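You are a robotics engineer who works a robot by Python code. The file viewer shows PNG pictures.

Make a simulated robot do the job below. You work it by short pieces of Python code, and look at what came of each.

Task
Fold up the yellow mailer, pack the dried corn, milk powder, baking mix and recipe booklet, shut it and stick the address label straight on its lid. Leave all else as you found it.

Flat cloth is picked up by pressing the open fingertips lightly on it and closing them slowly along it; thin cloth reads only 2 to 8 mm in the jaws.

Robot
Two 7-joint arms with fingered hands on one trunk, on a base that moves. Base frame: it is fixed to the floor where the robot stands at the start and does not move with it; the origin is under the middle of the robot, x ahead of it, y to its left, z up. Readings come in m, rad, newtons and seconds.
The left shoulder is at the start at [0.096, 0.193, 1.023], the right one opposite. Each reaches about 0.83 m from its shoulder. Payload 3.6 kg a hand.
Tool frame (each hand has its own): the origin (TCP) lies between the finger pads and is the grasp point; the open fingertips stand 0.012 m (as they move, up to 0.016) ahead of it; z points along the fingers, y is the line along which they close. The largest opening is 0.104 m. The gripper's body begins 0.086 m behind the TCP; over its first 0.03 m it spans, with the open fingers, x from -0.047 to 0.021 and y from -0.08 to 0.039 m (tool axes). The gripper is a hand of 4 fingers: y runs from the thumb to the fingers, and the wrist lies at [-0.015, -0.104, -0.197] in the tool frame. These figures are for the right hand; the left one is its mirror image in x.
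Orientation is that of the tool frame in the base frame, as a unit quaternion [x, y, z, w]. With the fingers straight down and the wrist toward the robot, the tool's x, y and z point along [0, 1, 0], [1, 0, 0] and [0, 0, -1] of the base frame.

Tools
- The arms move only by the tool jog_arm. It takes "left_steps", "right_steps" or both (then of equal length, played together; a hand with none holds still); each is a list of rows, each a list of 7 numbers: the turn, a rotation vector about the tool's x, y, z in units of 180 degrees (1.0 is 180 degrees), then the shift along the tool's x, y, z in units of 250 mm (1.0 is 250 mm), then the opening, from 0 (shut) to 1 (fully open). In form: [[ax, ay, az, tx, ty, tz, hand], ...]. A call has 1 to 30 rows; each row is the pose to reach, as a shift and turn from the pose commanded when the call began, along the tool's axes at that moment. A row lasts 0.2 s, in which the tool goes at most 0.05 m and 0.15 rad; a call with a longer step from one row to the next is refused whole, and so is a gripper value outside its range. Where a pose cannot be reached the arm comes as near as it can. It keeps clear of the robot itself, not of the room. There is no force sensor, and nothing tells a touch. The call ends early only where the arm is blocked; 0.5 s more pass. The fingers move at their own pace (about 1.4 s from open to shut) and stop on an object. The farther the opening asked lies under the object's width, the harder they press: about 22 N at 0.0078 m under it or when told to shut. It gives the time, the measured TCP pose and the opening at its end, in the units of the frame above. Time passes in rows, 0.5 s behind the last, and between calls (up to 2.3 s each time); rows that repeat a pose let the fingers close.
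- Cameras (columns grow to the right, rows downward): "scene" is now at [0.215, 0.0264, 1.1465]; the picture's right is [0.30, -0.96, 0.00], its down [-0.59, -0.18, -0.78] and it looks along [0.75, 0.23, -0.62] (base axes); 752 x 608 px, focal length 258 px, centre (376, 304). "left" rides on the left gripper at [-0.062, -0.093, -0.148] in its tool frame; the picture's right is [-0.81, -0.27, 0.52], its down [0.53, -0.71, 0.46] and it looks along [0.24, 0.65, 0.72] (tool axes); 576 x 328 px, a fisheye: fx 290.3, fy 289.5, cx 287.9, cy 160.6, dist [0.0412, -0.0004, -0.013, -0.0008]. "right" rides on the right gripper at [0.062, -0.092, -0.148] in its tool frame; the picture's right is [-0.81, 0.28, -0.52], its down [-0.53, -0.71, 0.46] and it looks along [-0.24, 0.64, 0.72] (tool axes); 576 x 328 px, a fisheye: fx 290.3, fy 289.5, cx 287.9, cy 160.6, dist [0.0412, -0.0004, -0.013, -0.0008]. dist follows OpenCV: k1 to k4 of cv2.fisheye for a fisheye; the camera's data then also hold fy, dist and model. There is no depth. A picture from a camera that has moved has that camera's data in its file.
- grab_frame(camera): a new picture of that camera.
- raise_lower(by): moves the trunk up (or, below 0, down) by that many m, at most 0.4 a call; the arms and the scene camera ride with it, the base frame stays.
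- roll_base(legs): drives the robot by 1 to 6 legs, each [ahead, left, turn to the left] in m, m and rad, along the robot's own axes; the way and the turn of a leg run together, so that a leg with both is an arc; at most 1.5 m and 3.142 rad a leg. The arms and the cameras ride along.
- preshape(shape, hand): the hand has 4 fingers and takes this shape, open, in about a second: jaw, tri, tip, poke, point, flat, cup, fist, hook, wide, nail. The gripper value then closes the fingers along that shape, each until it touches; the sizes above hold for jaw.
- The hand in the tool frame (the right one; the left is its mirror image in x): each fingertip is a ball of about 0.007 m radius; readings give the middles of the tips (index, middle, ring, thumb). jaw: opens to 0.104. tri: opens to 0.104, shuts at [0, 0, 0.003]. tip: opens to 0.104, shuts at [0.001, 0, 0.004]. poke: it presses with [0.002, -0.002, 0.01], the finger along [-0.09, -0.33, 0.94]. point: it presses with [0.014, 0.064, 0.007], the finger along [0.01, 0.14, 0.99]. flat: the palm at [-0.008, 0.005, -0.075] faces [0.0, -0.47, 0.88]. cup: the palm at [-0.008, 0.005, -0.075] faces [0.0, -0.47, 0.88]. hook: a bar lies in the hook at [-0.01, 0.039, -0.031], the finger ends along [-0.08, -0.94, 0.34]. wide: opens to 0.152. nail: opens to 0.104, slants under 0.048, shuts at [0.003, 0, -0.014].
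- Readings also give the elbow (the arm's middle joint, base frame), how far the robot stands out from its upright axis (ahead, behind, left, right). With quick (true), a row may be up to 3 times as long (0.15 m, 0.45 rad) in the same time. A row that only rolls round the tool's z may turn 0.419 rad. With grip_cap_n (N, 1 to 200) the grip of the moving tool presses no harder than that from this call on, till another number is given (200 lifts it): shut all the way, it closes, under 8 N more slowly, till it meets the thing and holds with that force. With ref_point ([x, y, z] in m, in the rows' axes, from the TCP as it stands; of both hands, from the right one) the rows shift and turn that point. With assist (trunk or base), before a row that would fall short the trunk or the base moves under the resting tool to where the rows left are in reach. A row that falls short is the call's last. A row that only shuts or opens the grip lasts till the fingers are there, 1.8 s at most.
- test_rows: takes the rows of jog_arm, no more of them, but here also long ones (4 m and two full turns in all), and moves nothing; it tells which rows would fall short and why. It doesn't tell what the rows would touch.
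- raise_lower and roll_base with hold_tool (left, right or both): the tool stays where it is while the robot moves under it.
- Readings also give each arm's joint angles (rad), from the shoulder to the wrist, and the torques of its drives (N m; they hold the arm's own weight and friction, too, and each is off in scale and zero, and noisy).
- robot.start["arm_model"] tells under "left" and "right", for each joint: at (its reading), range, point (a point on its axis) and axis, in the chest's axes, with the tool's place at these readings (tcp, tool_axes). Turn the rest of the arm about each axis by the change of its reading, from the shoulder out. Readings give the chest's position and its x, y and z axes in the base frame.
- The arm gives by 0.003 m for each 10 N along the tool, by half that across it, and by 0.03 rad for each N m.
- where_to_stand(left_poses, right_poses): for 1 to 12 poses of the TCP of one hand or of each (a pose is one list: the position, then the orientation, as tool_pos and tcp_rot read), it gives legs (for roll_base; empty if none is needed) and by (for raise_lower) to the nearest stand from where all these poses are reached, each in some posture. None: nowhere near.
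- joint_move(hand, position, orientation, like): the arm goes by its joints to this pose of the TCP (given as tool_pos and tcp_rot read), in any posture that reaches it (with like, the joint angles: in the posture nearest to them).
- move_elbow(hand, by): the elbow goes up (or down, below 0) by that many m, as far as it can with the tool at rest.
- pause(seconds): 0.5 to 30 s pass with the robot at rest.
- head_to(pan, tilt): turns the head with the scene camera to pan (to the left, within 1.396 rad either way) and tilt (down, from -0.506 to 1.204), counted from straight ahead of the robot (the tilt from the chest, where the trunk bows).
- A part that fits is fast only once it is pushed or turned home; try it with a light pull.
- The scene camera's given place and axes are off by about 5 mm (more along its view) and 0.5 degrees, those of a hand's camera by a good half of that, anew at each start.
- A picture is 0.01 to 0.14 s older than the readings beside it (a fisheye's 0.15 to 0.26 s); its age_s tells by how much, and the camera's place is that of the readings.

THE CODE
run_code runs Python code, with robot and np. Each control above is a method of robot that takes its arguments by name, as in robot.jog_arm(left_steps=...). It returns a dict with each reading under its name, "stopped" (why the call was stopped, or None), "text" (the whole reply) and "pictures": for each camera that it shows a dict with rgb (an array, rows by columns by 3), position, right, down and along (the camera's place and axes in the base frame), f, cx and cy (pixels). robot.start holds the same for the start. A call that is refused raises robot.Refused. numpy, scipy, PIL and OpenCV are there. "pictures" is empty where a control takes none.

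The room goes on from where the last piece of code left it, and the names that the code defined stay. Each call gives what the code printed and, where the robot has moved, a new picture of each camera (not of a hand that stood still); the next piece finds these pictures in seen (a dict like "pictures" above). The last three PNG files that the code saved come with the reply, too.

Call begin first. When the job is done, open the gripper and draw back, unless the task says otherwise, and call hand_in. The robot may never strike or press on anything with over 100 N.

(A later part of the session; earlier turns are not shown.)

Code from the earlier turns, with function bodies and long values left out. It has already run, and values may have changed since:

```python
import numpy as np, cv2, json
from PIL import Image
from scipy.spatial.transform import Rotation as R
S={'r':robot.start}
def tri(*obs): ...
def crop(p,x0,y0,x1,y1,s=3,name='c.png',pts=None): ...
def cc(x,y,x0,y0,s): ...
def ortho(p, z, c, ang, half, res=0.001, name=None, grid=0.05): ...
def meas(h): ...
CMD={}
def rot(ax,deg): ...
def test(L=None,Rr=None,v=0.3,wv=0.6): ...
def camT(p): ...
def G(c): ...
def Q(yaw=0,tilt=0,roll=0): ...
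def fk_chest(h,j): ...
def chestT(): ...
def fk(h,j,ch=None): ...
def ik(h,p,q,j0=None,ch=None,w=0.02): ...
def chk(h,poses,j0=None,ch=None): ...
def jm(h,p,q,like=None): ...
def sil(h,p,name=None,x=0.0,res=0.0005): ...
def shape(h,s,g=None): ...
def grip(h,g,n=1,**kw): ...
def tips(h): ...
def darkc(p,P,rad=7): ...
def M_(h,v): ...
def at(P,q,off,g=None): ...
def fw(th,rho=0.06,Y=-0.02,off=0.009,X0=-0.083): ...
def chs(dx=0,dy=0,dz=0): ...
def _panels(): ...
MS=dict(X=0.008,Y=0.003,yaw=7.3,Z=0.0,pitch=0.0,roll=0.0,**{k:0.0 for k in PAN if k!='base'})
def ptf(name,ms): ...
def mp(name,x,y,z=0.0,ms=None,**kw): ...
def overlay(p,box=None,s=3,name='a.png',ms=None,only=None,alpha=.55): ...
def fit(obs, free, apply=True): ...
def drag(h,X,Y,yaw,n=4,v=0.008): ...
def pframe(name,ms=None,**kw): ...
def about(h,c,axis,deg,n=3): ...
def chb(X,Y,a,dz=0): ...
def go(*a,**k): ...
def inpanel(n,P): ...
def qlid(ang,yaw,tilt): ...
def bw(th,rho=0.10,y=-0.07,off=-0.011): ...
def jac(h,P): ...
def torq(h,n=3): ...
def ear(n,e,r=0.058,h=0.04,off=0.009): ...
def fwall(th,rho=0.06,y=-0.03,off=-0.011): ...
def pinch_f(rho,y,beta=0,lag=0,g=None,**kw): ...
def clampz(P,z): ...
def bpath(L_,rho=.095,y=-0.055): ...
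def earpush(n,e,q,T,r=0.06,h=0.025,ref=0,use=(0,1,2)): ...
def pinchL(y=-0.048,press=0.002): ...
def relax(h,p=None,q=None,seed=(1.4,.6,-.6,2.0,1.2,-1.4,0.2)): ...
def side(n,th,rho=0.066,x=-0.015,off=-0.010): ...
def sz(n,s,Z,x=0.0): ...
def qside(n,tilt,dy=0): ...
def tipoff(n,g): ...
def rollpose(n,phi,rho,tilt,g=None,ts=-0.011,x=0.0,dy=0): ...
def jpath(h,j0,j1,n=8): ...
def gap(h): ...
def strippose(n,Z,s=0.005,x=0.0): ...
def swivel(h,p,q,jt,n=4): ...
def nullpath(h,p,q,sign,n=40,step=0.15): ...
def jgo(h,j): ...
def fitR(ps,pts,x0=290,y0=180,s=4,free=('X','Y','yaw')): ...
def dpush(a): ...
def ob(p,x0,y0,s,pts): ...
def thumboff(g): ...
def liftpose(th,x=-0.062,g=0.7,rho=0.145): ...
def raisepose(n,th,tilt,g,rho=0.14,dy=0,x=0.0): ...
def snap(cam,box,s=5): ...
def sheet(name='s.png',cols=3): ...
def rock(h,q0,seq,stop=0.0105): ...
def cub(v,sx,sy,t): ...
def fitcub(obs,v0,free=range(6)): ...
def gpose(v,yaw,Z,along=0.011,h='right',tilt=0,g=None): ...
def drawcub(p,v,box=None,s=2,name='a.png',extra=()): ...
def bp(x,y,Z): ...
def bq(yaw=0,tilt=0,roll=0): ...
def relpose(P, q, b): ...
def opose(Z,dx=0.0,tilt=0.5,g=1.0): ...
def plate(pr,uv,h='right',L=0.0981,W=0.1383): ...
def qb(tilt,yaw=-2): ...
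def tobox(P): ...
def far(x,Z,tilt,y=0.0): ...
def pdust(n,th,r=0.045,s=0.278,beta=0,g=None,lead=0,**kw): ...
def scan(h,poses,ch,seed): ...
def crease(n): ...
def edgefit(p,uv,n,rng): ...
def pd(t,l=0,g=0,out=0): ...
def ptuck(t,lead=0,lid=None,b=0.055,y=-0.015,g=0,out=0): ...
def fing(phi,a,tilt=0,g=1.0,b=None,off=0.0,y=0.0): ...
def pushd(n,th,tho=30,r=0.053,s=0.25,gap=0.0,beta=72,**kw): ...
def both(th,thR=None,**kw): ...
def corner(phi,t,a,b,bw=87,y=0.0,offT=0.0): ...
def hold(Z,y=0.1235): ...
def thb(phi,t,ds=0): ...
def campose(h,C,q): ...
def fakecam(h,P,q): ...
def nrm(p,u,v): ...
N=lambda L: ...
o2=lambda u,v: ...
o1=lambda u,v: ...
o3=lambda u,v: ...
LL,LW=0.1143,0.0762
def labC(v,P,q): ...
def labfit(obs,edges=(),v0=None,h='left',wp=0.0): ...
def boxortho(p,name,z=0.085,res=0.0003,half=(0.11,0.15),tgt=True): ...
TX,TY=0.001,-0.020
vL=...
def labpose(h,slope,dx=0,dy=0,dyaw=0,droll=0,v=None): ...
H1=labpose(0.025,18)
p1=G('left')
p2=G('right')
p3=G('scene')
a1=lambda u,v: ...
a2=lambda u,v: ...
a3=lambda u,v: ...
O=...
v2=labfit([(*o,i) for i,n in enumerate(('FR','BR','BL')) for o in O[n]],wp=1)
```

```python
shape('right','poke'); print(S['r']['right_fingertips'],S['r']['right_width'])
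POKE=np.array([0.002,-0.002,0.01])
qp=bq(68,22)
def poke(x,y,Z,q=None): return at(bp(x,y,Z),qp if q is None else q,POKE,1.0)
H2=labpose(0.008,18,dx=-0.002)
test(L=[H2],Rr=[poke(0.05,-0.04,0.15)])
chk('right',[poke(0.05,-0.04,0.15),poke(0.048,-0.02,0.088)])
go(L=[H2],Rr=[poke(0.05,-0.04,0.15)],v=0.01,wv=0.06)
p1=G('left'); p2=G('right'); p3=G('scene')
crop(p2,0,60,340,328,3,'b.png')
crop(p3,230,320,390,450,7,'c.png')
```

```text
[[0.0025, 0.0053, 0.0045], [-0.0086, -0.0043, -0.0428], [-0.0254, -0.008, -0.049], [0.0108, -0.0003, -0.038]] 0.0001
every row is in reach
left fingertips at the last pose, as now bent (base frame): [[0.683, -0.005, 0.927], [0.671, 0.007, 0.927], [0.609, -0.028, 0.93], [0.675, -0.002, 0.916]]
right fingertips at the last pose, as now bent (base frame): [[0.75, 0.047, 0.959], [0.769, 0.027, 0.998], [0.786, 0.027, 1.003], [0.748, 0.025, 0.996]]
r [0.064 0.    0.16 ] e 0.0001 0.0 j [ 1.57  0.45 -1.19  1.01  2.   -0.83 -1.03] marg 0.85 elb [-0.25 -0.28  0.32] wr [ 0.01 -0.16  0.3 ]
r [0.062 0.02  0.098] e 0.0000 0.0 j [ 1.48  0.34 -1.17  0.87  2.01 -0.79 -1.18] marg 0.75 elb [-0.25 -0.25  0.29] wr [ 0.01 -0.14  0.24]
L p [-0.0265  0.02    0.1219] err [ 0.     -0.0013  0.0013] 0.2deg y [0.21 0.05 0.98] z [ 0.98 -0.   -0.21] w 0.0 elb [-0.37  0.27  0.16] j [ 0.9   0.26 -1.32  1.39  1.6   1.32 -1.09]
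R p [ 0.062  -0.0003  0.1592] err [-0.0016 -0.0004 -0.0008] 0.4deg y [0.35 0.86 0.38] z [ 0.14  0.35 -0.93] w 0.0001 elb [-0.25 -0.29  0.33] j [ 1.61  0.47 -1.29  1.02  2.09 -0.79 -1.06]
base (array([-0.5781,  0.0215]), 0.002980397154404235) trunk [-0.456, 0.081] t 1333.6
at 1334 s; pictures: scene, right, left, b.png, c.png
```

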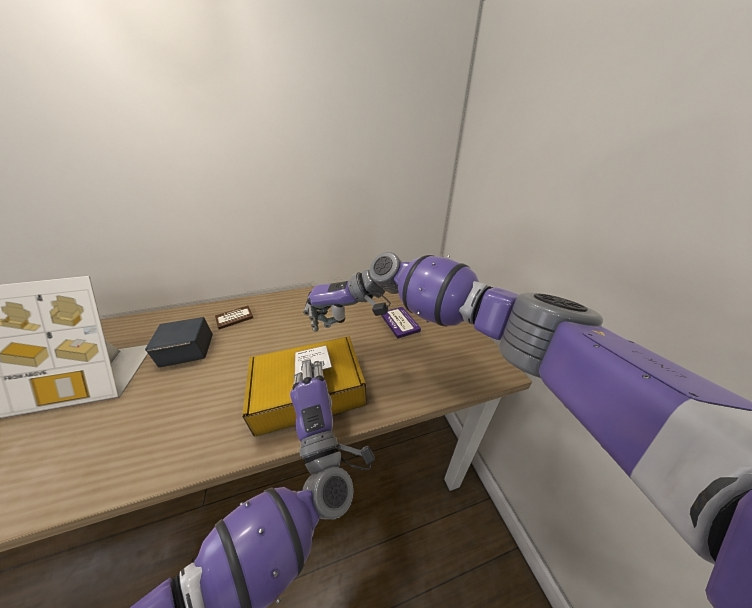

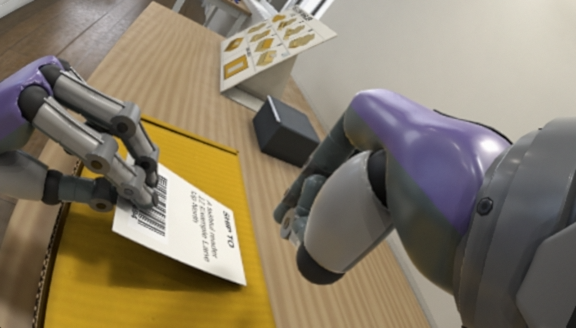

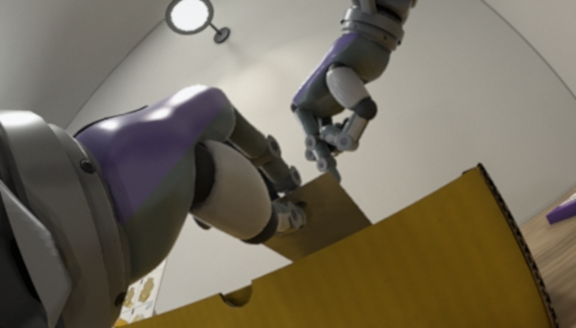

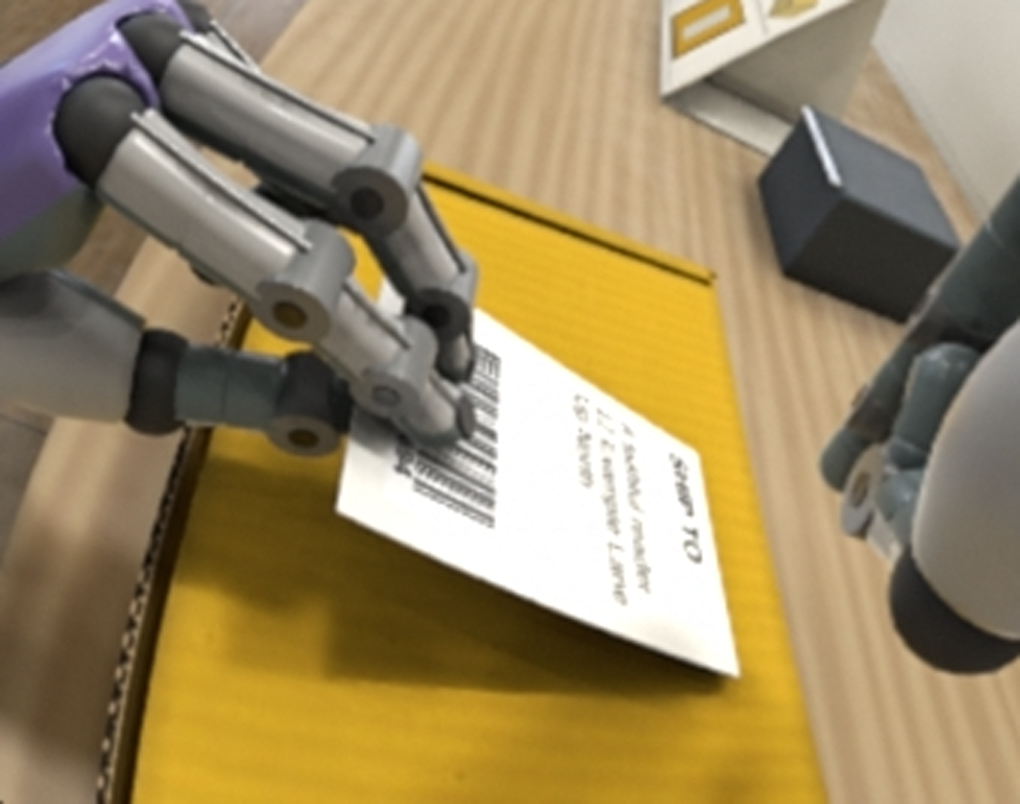

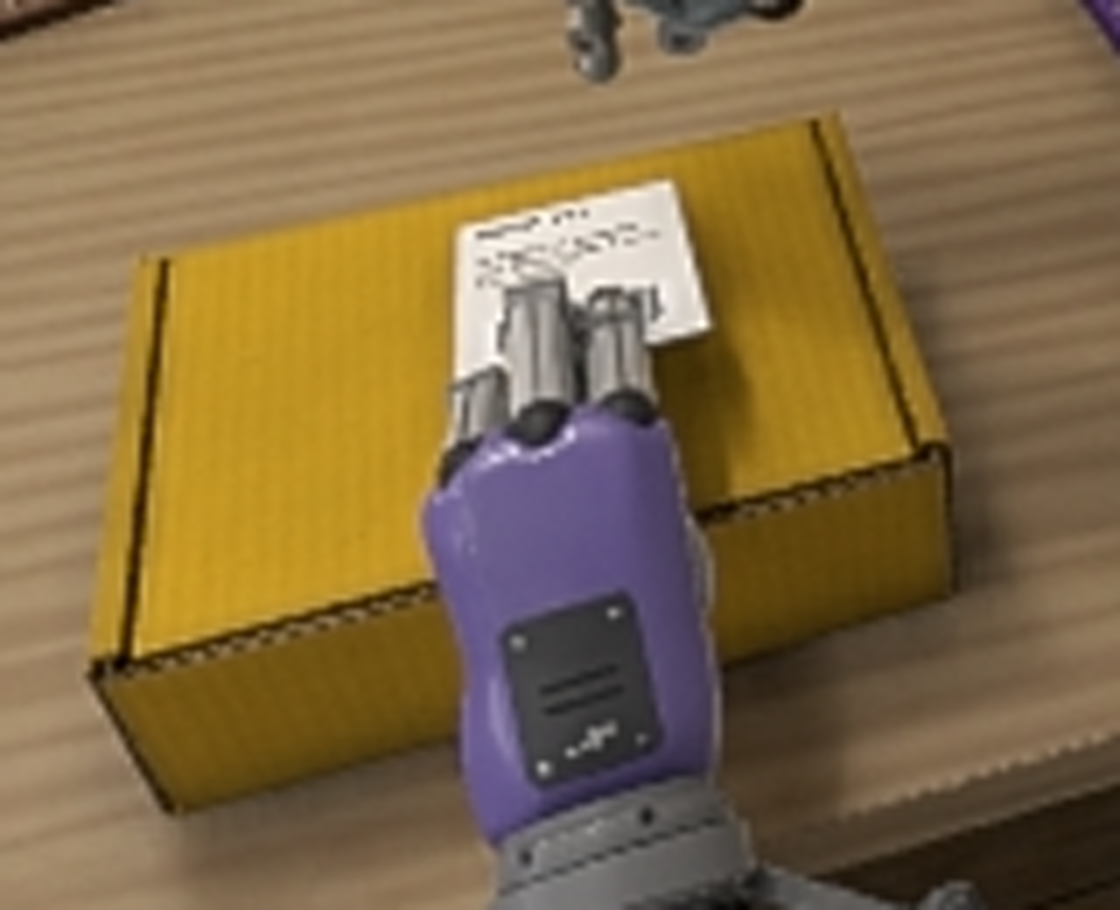

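```python
H3=labpose(0.002,18,dx=-0.002)
go(L=[H3],v=0.002,wv=0.06)
p1=G('left'); p2=G('right'); p3=G('scene')
i2=boxortho(p2,'a.png'); i3=boxortho(p3,'b.png')
crop(p2,180,170,300,328,6,'c.png')
```

```text
L p [-0.026   0.0205  0.1156] err [ 0.0006 -0.0008  0.001 ] 0.1deg y [0.21 0.05 0.98] z [ 0.98 -0.   -0.21] w 0.0 elb [-0.37  0.27  0.16] j [ 0.89  0.26 -1.33  1.36  1.59  1.32 -1.08]
R p [ 0.0618 -0.0005  0.1589] err [-0.0018 -0.0006 -0.0011] 0.4deg y [0.35 0.86 0.38] z [ 0.14  0.35 -0.93] w 0.0001 elb [-0.25 -0.29  0.33] j [ 1.61  0.47 -1.29  1.02  2.09 -0.79 -1.06]
base (array([-0.5781,  0.0215]), 0.002980397154404235) trunk [-0.456, 0.081] t 1334.5
at 1335 s; pictures: scene, left, a.png, b.png, c.png
```

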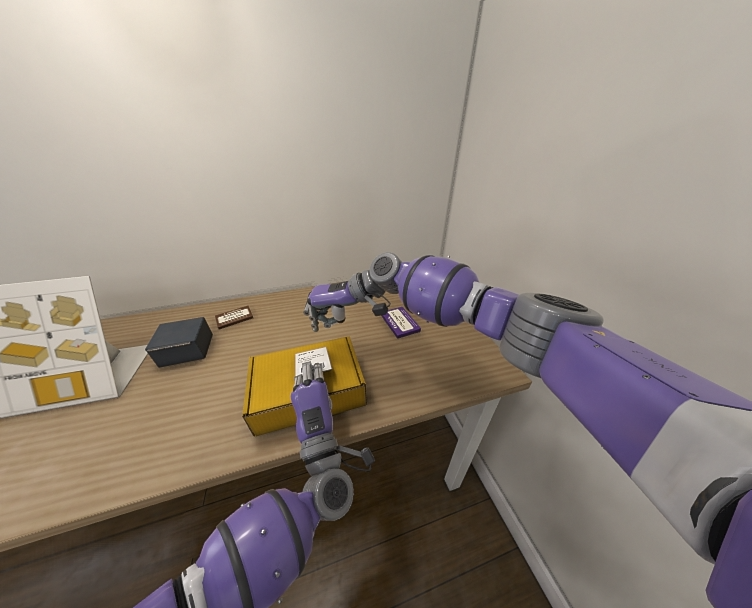

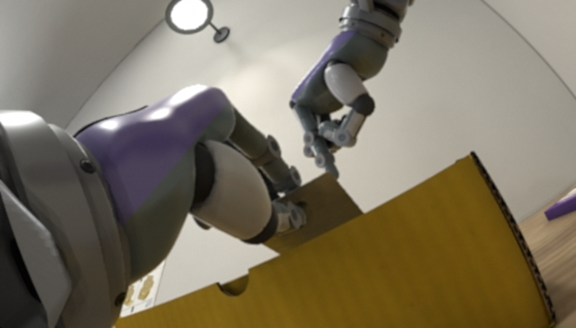

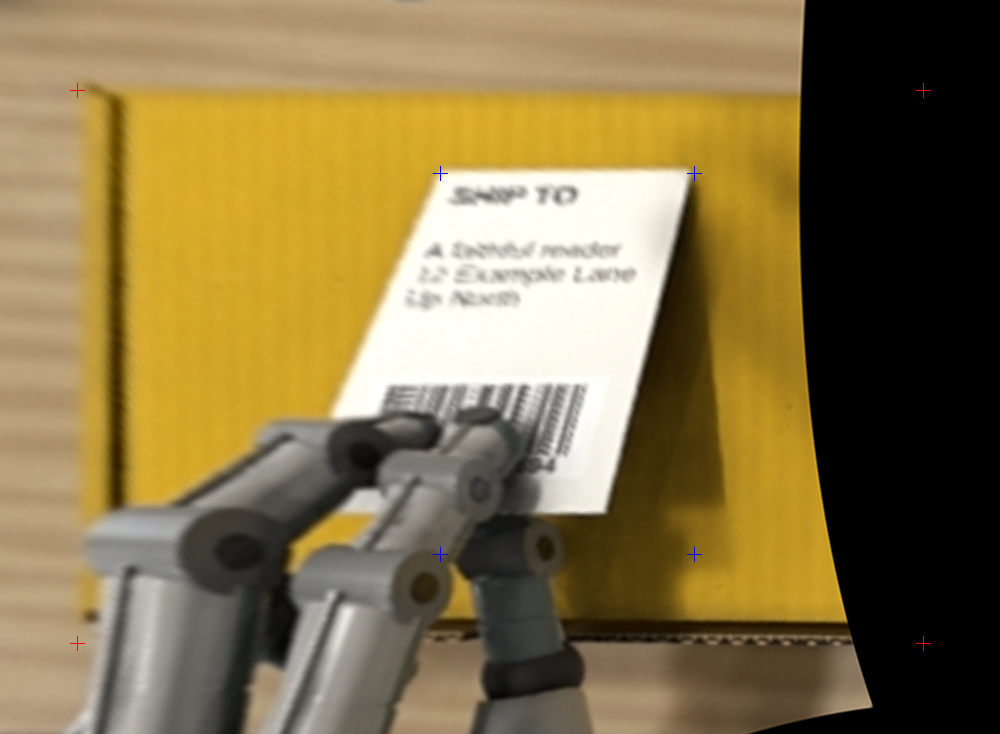

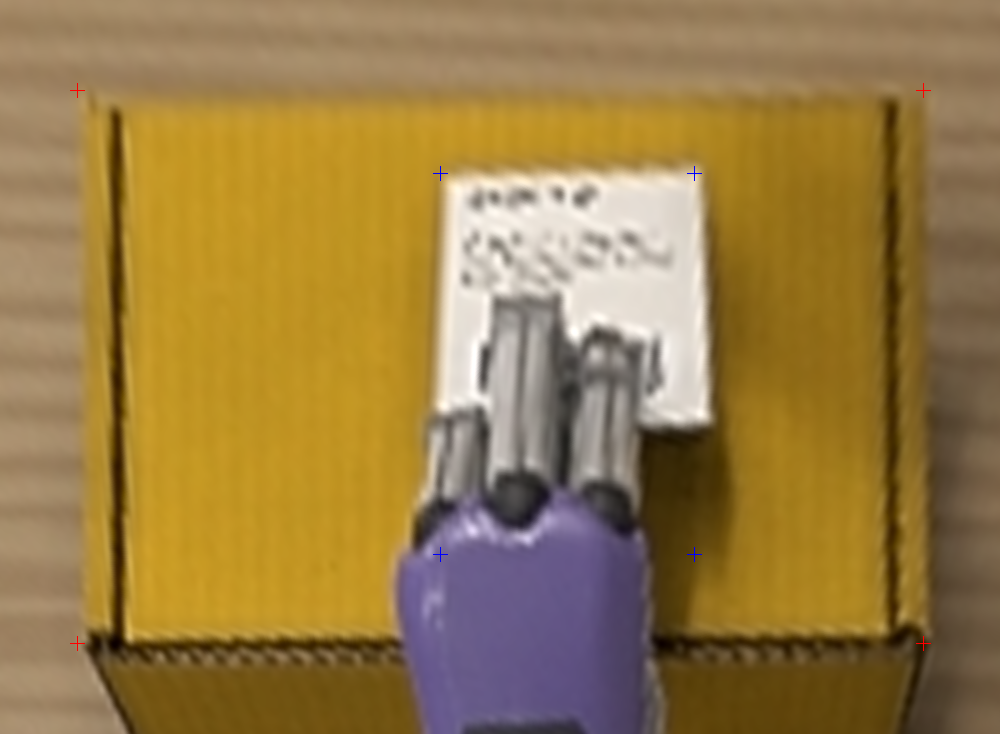

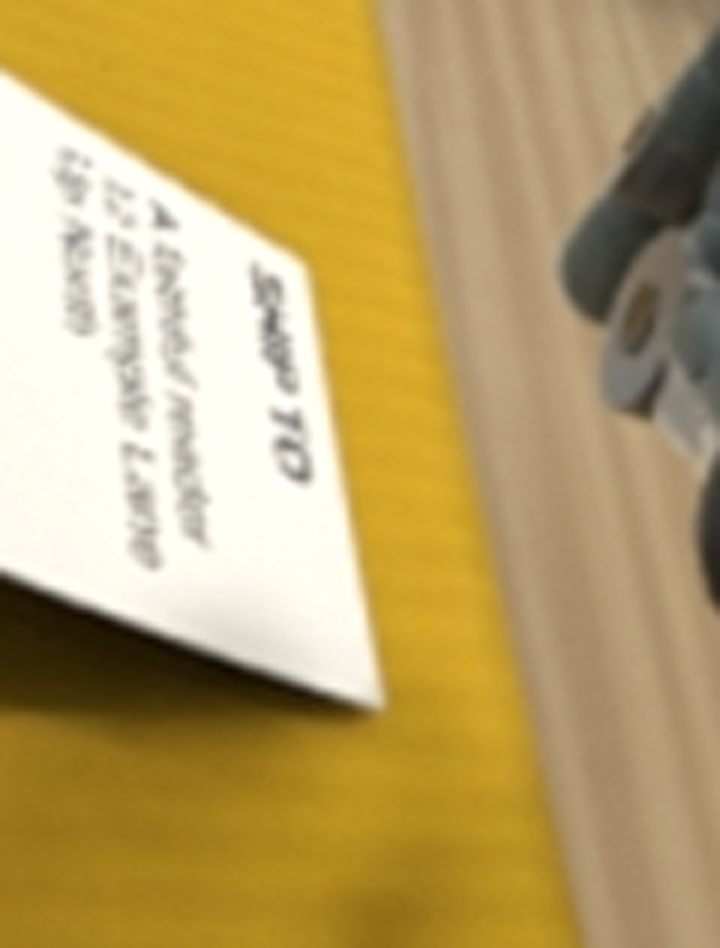

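```python
POKEC=np.array([0.0025,0.0053,0.0045])
def poke(x,y,Z,q=None): return at(bp(x,y,Z+0.007),qp if q is None else q,POKEC,1.0)
H4=labpose(-0.001,18,dx=-0.0025,dyaw=-0.3)
go(L=[H4],v=0.0015,wv=0.06,show=False)
go(Rr=[poke(0.049,-0.02,0.11),poke(0.049,-0.02,0.097)],v=0.008,wv=0.06)
p1=G('left'); p2=G('right'); p3=G('scene')
print(tobox(tips('right')[0]).round(4))
i2=boxortho(p2,'a.png'); i3=boxortho(p3,'b.png')
crop(p2,100,100,360,328,4,'c.png')
```

```text
L p [-0.0264  0.0218  0.1127] err [0.0007 0.     0.0011] 0.4deg y [0.21 0.05 0.98] z [ 0.98 -0.   -0.21] w 0.0 elb [-0.37  0.27  0.16] j [ 0.89  0.26 -1.33  1.36  1.59  1.32 -1.07]
R p [0.0594 0.0155 0.1061] err [-0.0018 -0.     -0.0001] 0.4deg y [0.35 0.86 0.38] z [ 0.14  0.35 -0.93] w 0.0001 elb [-0.25 -0.26  0.31] j [ 1.53  0.39 -1.29  0.91  2.13 -0.74 -1.18]
base (array([-0.5781,  0.0215]), 0.002980397154404235) trunk [-0.456, 0.081] t 1337.3
[ 0.0445 -0.0256  0.1034]
at 1337 s; pictures: scene, right, a.png, b.png, c.png
```

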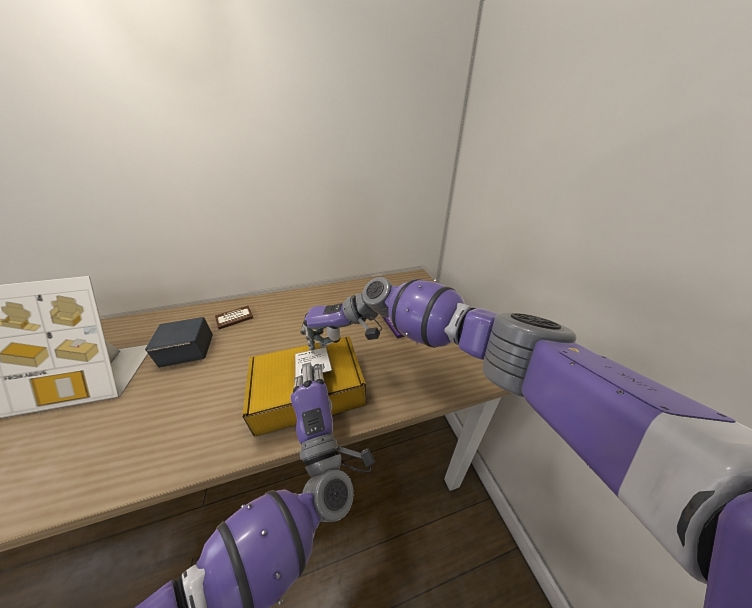

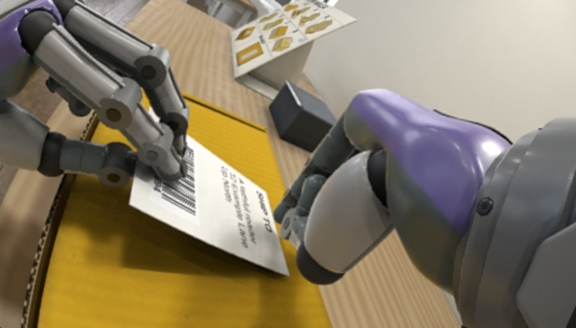

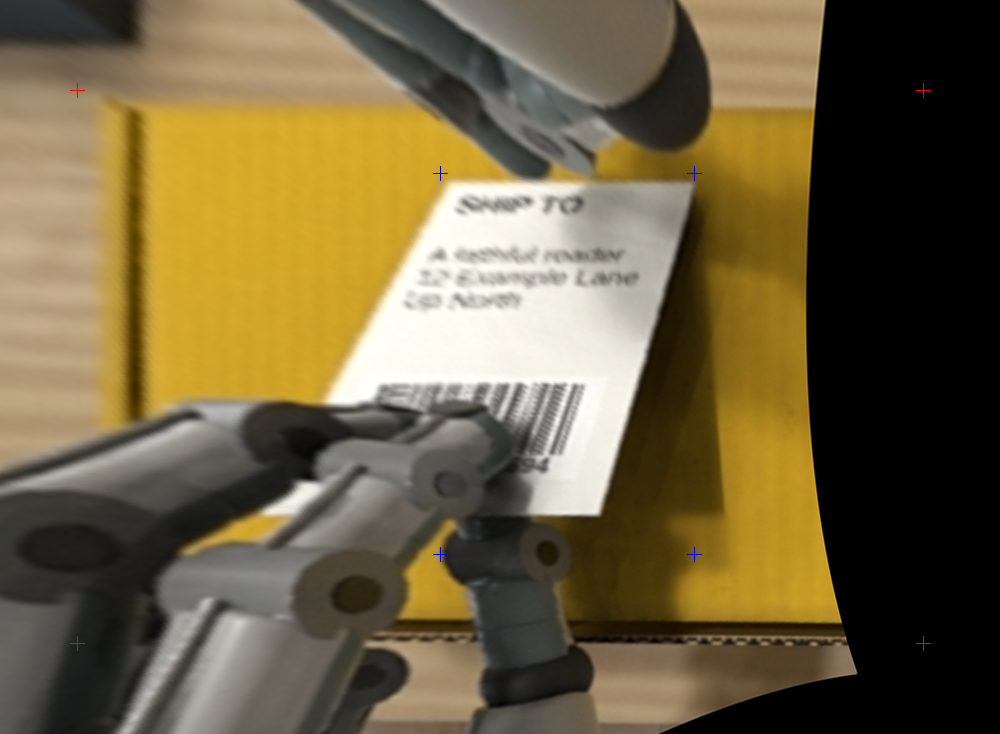

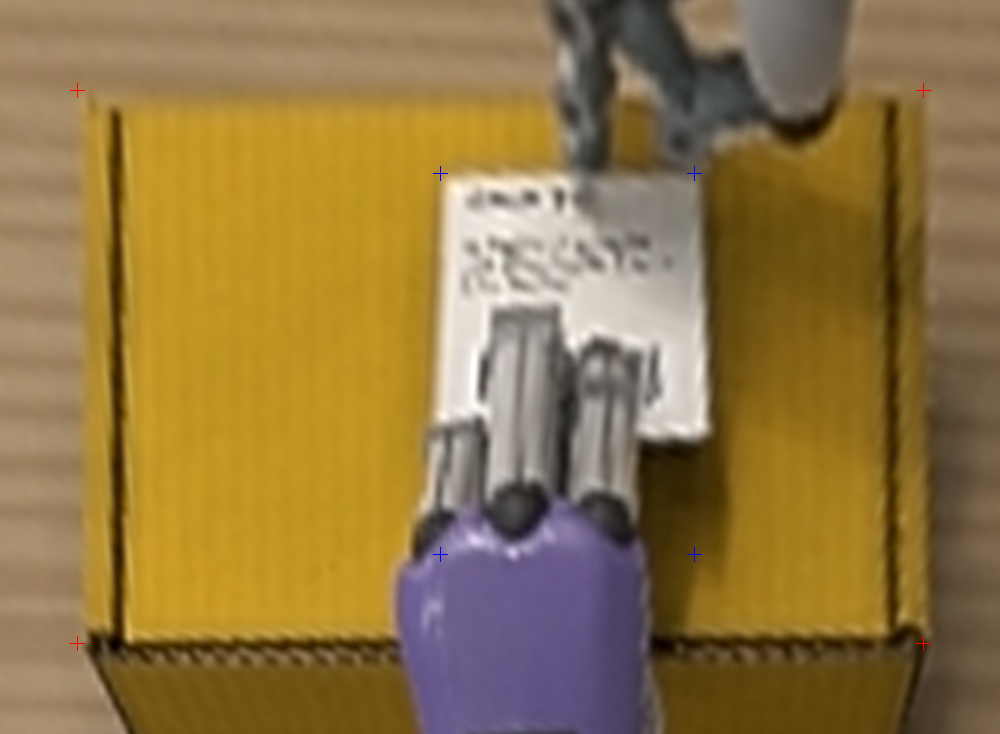

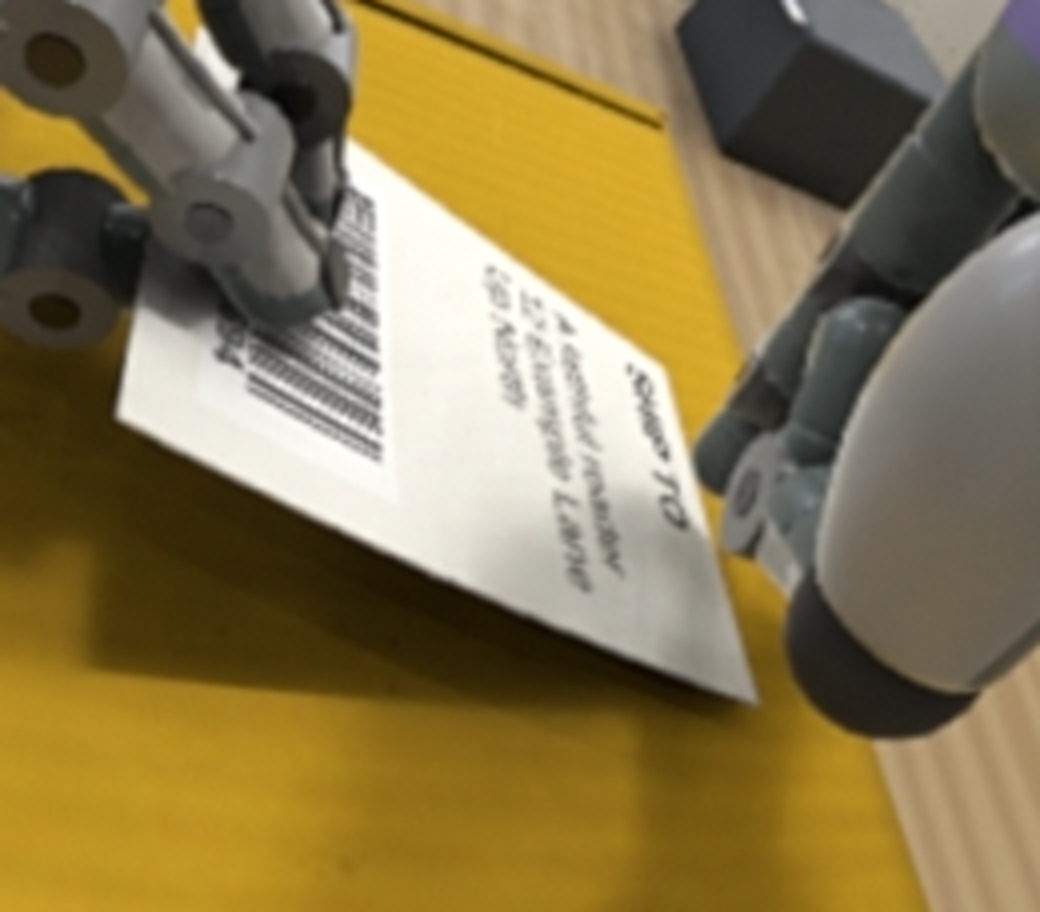

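```python
print(S['r']['right_fingertips'])
def fmove(x,y,Z,v=0.002,L=None):
    d=bp(x,y,Z)-tips('right')[0]; p,q,g=CMD['right']
    go(Rr=[(p+d,q,g)],L=L,v=v,wv=0.03,show=False); print('tip',tobox(tips('right')[0]).round(4),S['r']['right_fingertips'][0],'err',(meas('right')[0]-CMD['right'][0]).round(4),'tq',S['r']['right_joint torques'])
fmove(0.050,-0.020,0.100,L=[labpose(-0.0025,18,dx=-0.0025,dyaw=-0.3)])
p,q,g=CMD['right']
for dz in (0.004,0.0075):
    go(Rr=[(p-[0,0,dz],q,g)],v=0.0015,show=False); print('tip',tobox(tips('right')[0]).round(4),S['r']['right_fingertips'][0],'err',(meas('right')[0]-CMD['right'][0]).round(4),'tq',S['r']['right_joint torques'])
p1=G('left'); p2=G('right'); p3=G('scene')
i3=boxortho(p3,'b.png')
crop(p2,100,100,360,328,4,'c.png')
```

```text
[[0.0029, -0.0006, 0.0027], [-0.0092, -0.0041, -0.0466], [-0.0249, -0.0064, -0.0552], [0.0061, -0.0035, -0.0409]]
tip [ 0.0507 -0.0196  0.0999] [0.0029, -0.0006, 0.0027] err [-0.0012  0.0004 -0.0002] tq [16.99, 1.5, 4.8, 0.06, 0.6, 0.5, 0.03]
tip [ 0.0494 -0.02    0.0966] [0.0029, -0.0006, 0.0027] err [-0.0024 -0.0001  0.0005] tq [15.92, 1.77, 4.54, 0.28, 0.55, 0.52, 0.09]
tip [ 0.0515 -0.0204  0.0929] [0.0029, -0.0006, 0.0027] err [-0.0003 -0.0004  0.0003] tq [16.6, 0.83, 4.91, 0.18, 0.65, 0.46, 0.02]
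at 1340 s; pictures: scene, right, b.png, c.png
```

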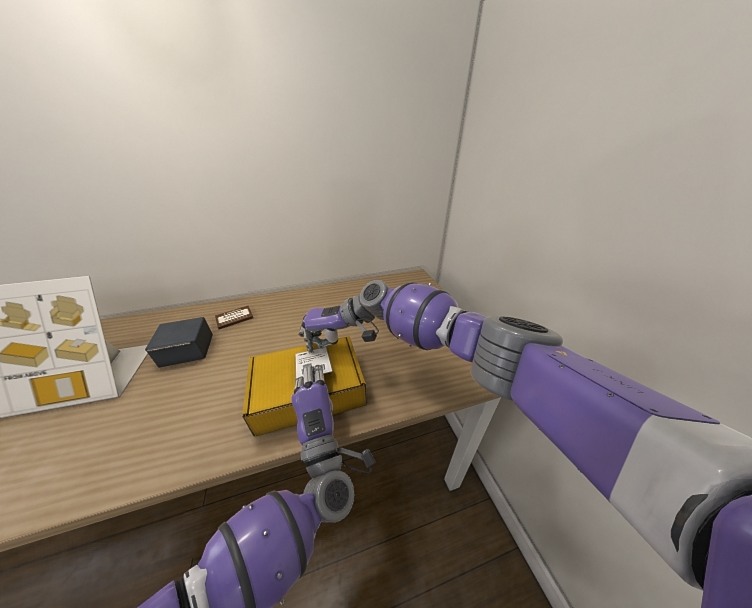

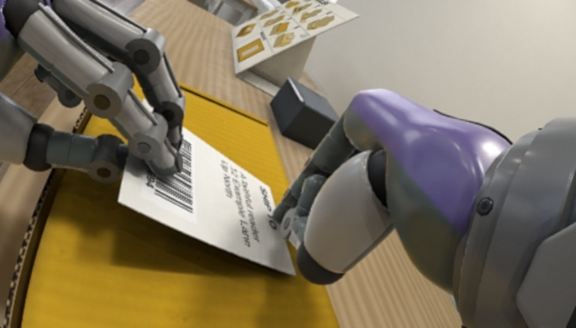

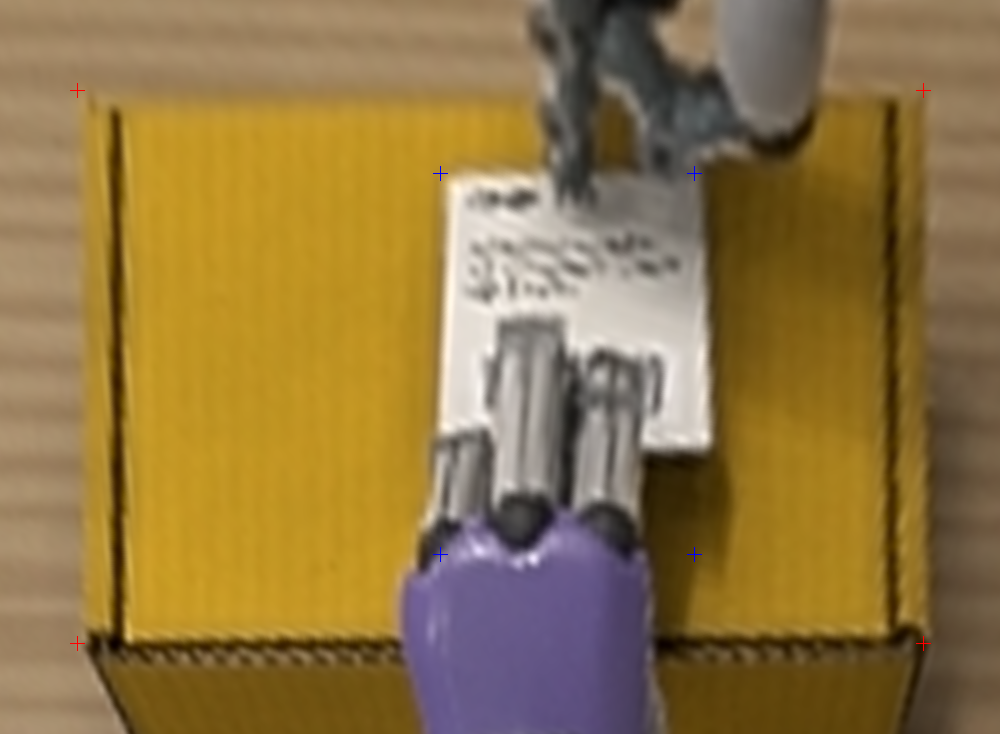

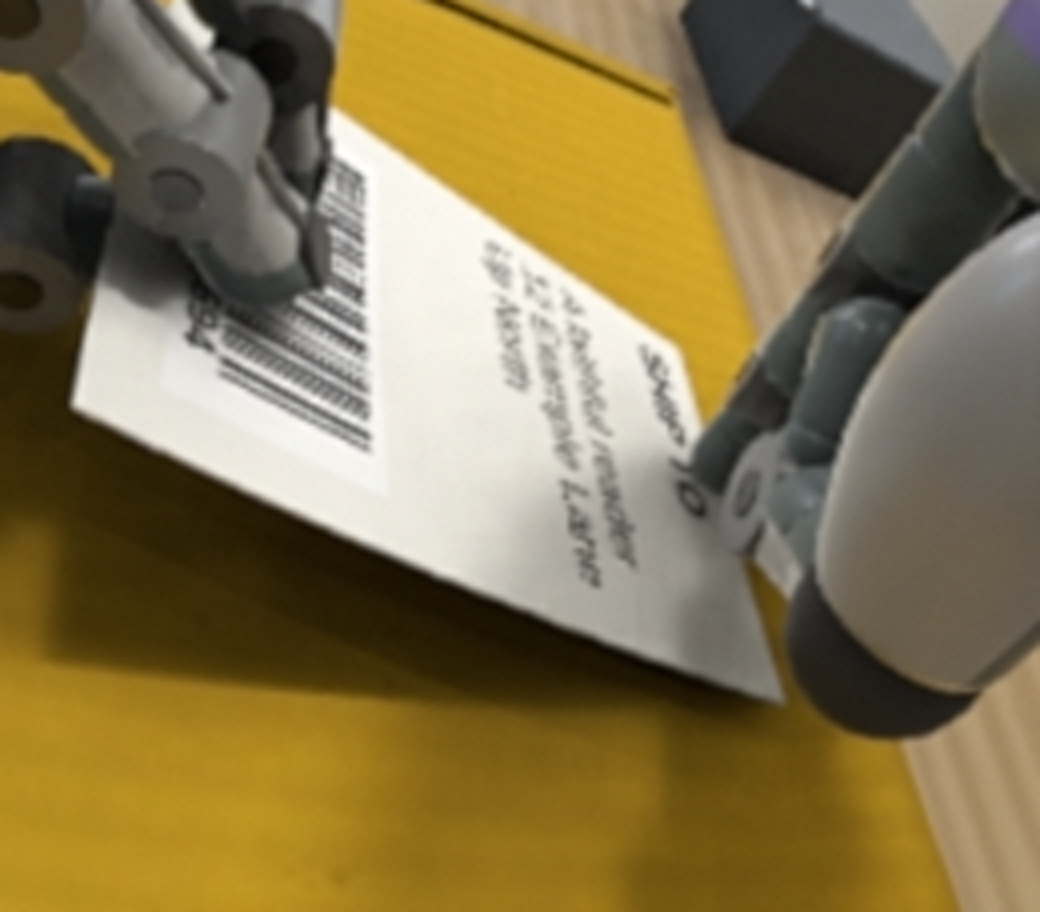

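```python
def fstep(d,L=None,v=0.0015):
    p,q,g=CMD['right']
    go(Rr=[(p+np.array(d),q,g)],L=L,v=v,wv=0.03,show=False); print('tip',tobox(tips('right')[0]).round(4),S['r']['right_fingertips'][0],'err',(meas('right')[0]-CMD['right'][0]).round(4),'tq',S['r']['right_joint torques'])
fstep([0,0,-0.0015]); fstep([0,0,-0.0015])
print(S['r']['left_fingertips'],meas('left')[0]-CMD['left'][0])
p1=G('left'); p2=G('right'); p3=G('scene')
i3=boxortho(p3,'b.png')
crop(p2,100,100,360,328,4,'c.png')
```

```text
tip [ 0.0509 -0.0196  0.0922] [0.0029, -0.0006, 0.0027] err [-0.001   0.0003  0.0011] tq [16.01, 1.32, 4.71, -0.29, 0.57, 0.38, 0.03]
tip [ 0.051  -0.0195  0.0917] [0.0029, -0.0006, 0.0027] err [-0.0008  0.0005  0.0021] tq [14.96, 0.98, 4.09, -0.73, 0.38, 0.23, -0.01]
[[-0.0076, 0.0062, 0.0044], [0.0086, 0.007, 0.0032], [0.0244, -0.0039, -0.0658], [-0.0003, -0.005, 0.0031]] [-0.0013 -0.0008 -0.0002]
at 1341 s; pictures: scene, b.png, c.png
```

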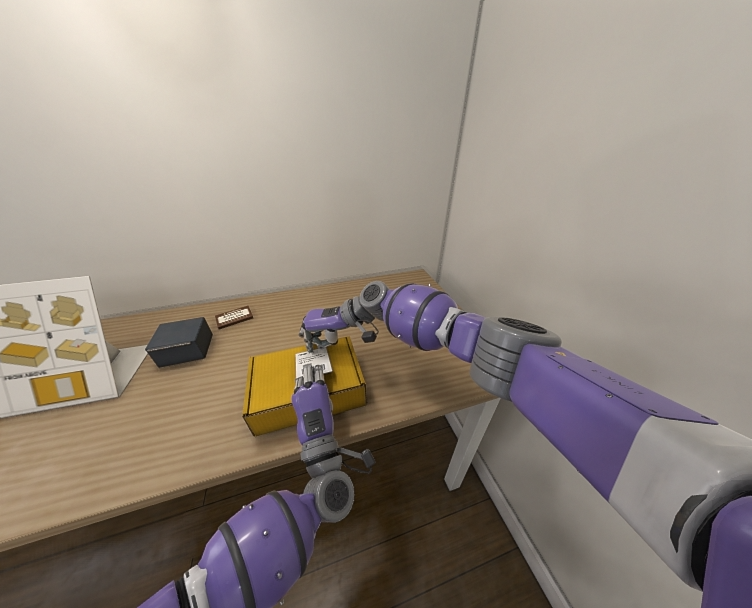

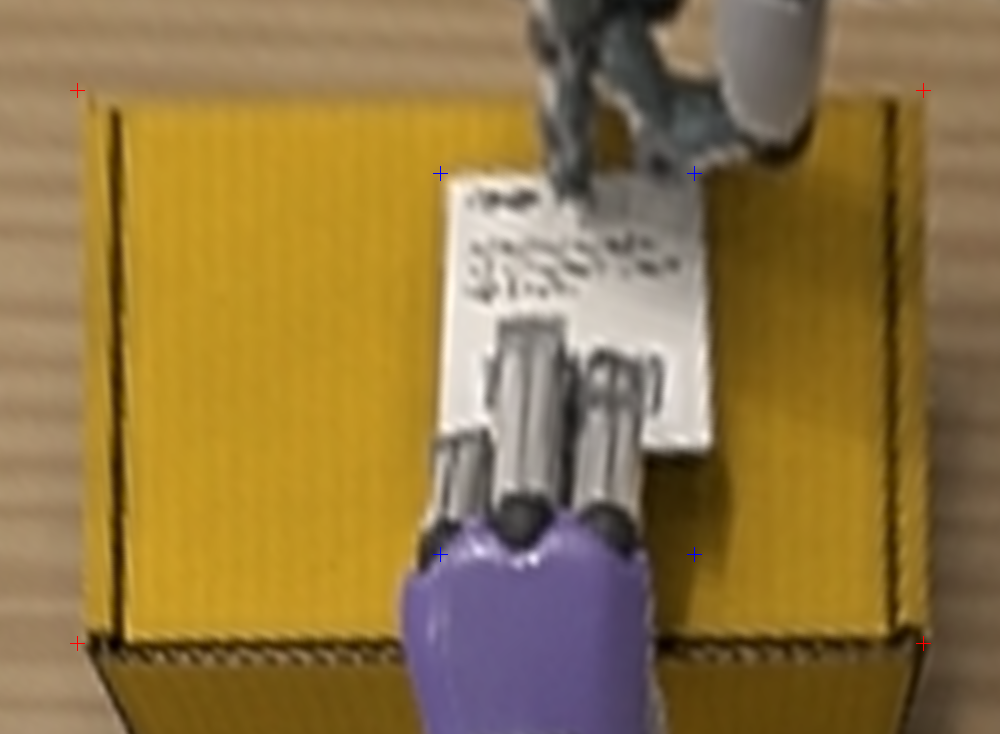

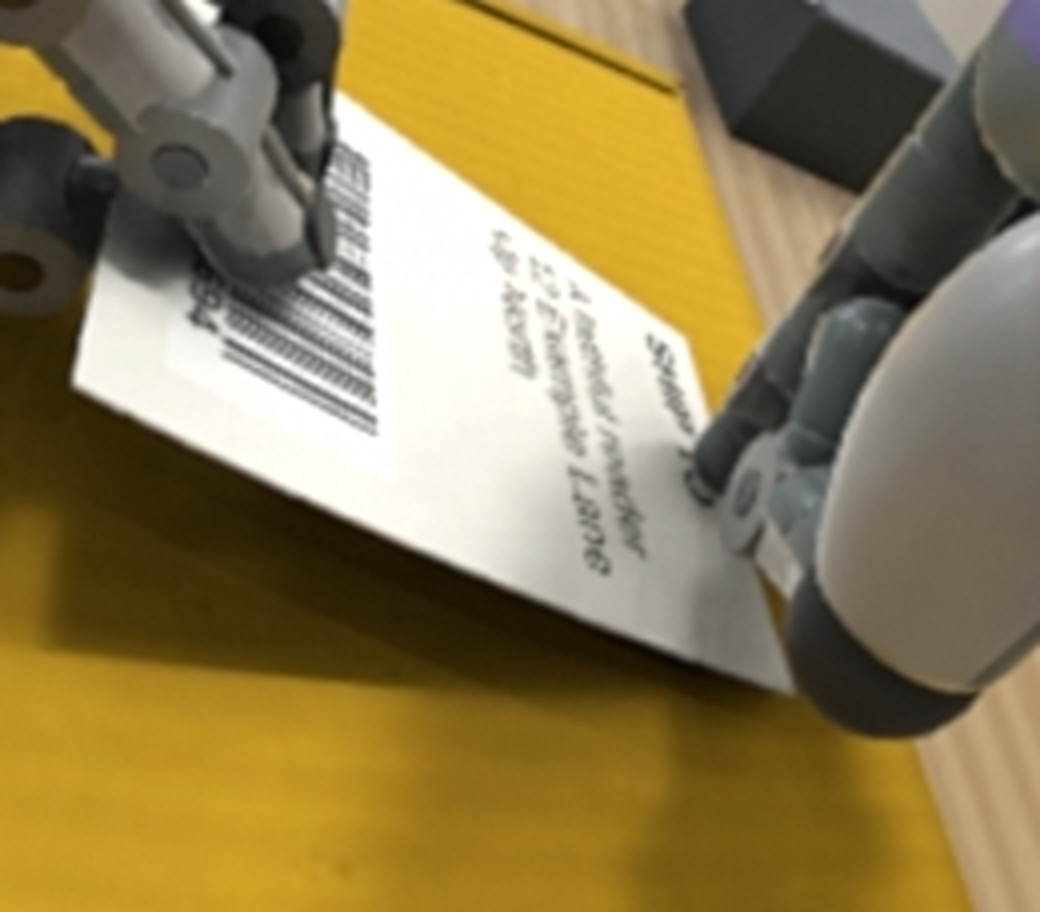

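```python
p,q,g=CMD['left']
Tt=p+q.apply([0,-0.005,0.003]); print(tobox(Tt))
ax=rot('z',MS['yaw']).apply([0,1,0])
def qL(d): return R.from_rotvec(np.radians(d)*ax)*q
go(L=[(p,qL(9),0.0)],v=0.002,wv=0.03,show=False)
Tt=tips('left')[3]; print(tobox(Tt))
go(L=[at(p+qL(9).apply([0,-0.005,0.003])+[0,0,-0.002],qL(13),[0,-0.0143,0.003],0.12)],v=0.002,wv=0.02)
print([tobox(t).round(4) for t in tips('left')])
fstep([0,0,-0.0003])
p1=G('left'); p2=G('right'); p3=G('scene')
i3=boxortho(p3,'b.png')
crop(p2,40,80,340,328,4,'c.png')
crop(p1,200,140,420,310,4,'a.png')
```

```text
[-0.0376 -0.0208  0.1045]
[-0.0383 -0.0219  0.1035]
L p [-0.0232  0.0222  0.1164] err [-0.0005 -0.0001 -0.0001] 0.2deg y [0.43 0.05 0.9 ] z [ 0.9  -0.   -0.43] w 0.0128 elb [-0.38  0.28  0.16] j [ 0.88  0.31 -1.26  1.58  1.87  1.21 -1.32]
R p [0.0656 0.0215 0.0938] err [-0.0011  0.0003  0.0015] 0.4deg y [0.35 0.86 0.38] z [ 0.14  0.35 -0.93] w 0.0001 elb [-0.25 -0.24  0.3 ] j [ 1.51  0.33 -1.26  0.8   2.13 -0.77 -1.25]
base (array([-0.5781,  0.0215]), 0.002980397154404235) trunk [-0.456, 0.081] t 1345.5
[array([-0.0258, -0.0286,  0.1263]), array([-0.0262, -0.0121,  0.1266]), array([-0.09  ,  0.0048,  0.132 ]), array([-0.0389, -0.0204,  0.1022])]
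tip [ 0.0515 -0.0196  0.0911] [0.0023, 0.0002, 0.0032] err [-0.0012 -0.0002  0.002 ] tq [14.66, 1.66, 3.54, 0.05, 0.29, 0.29, -0.02]
at 1346 s; pictures: scene, left, b.png, c.png, a.png
```

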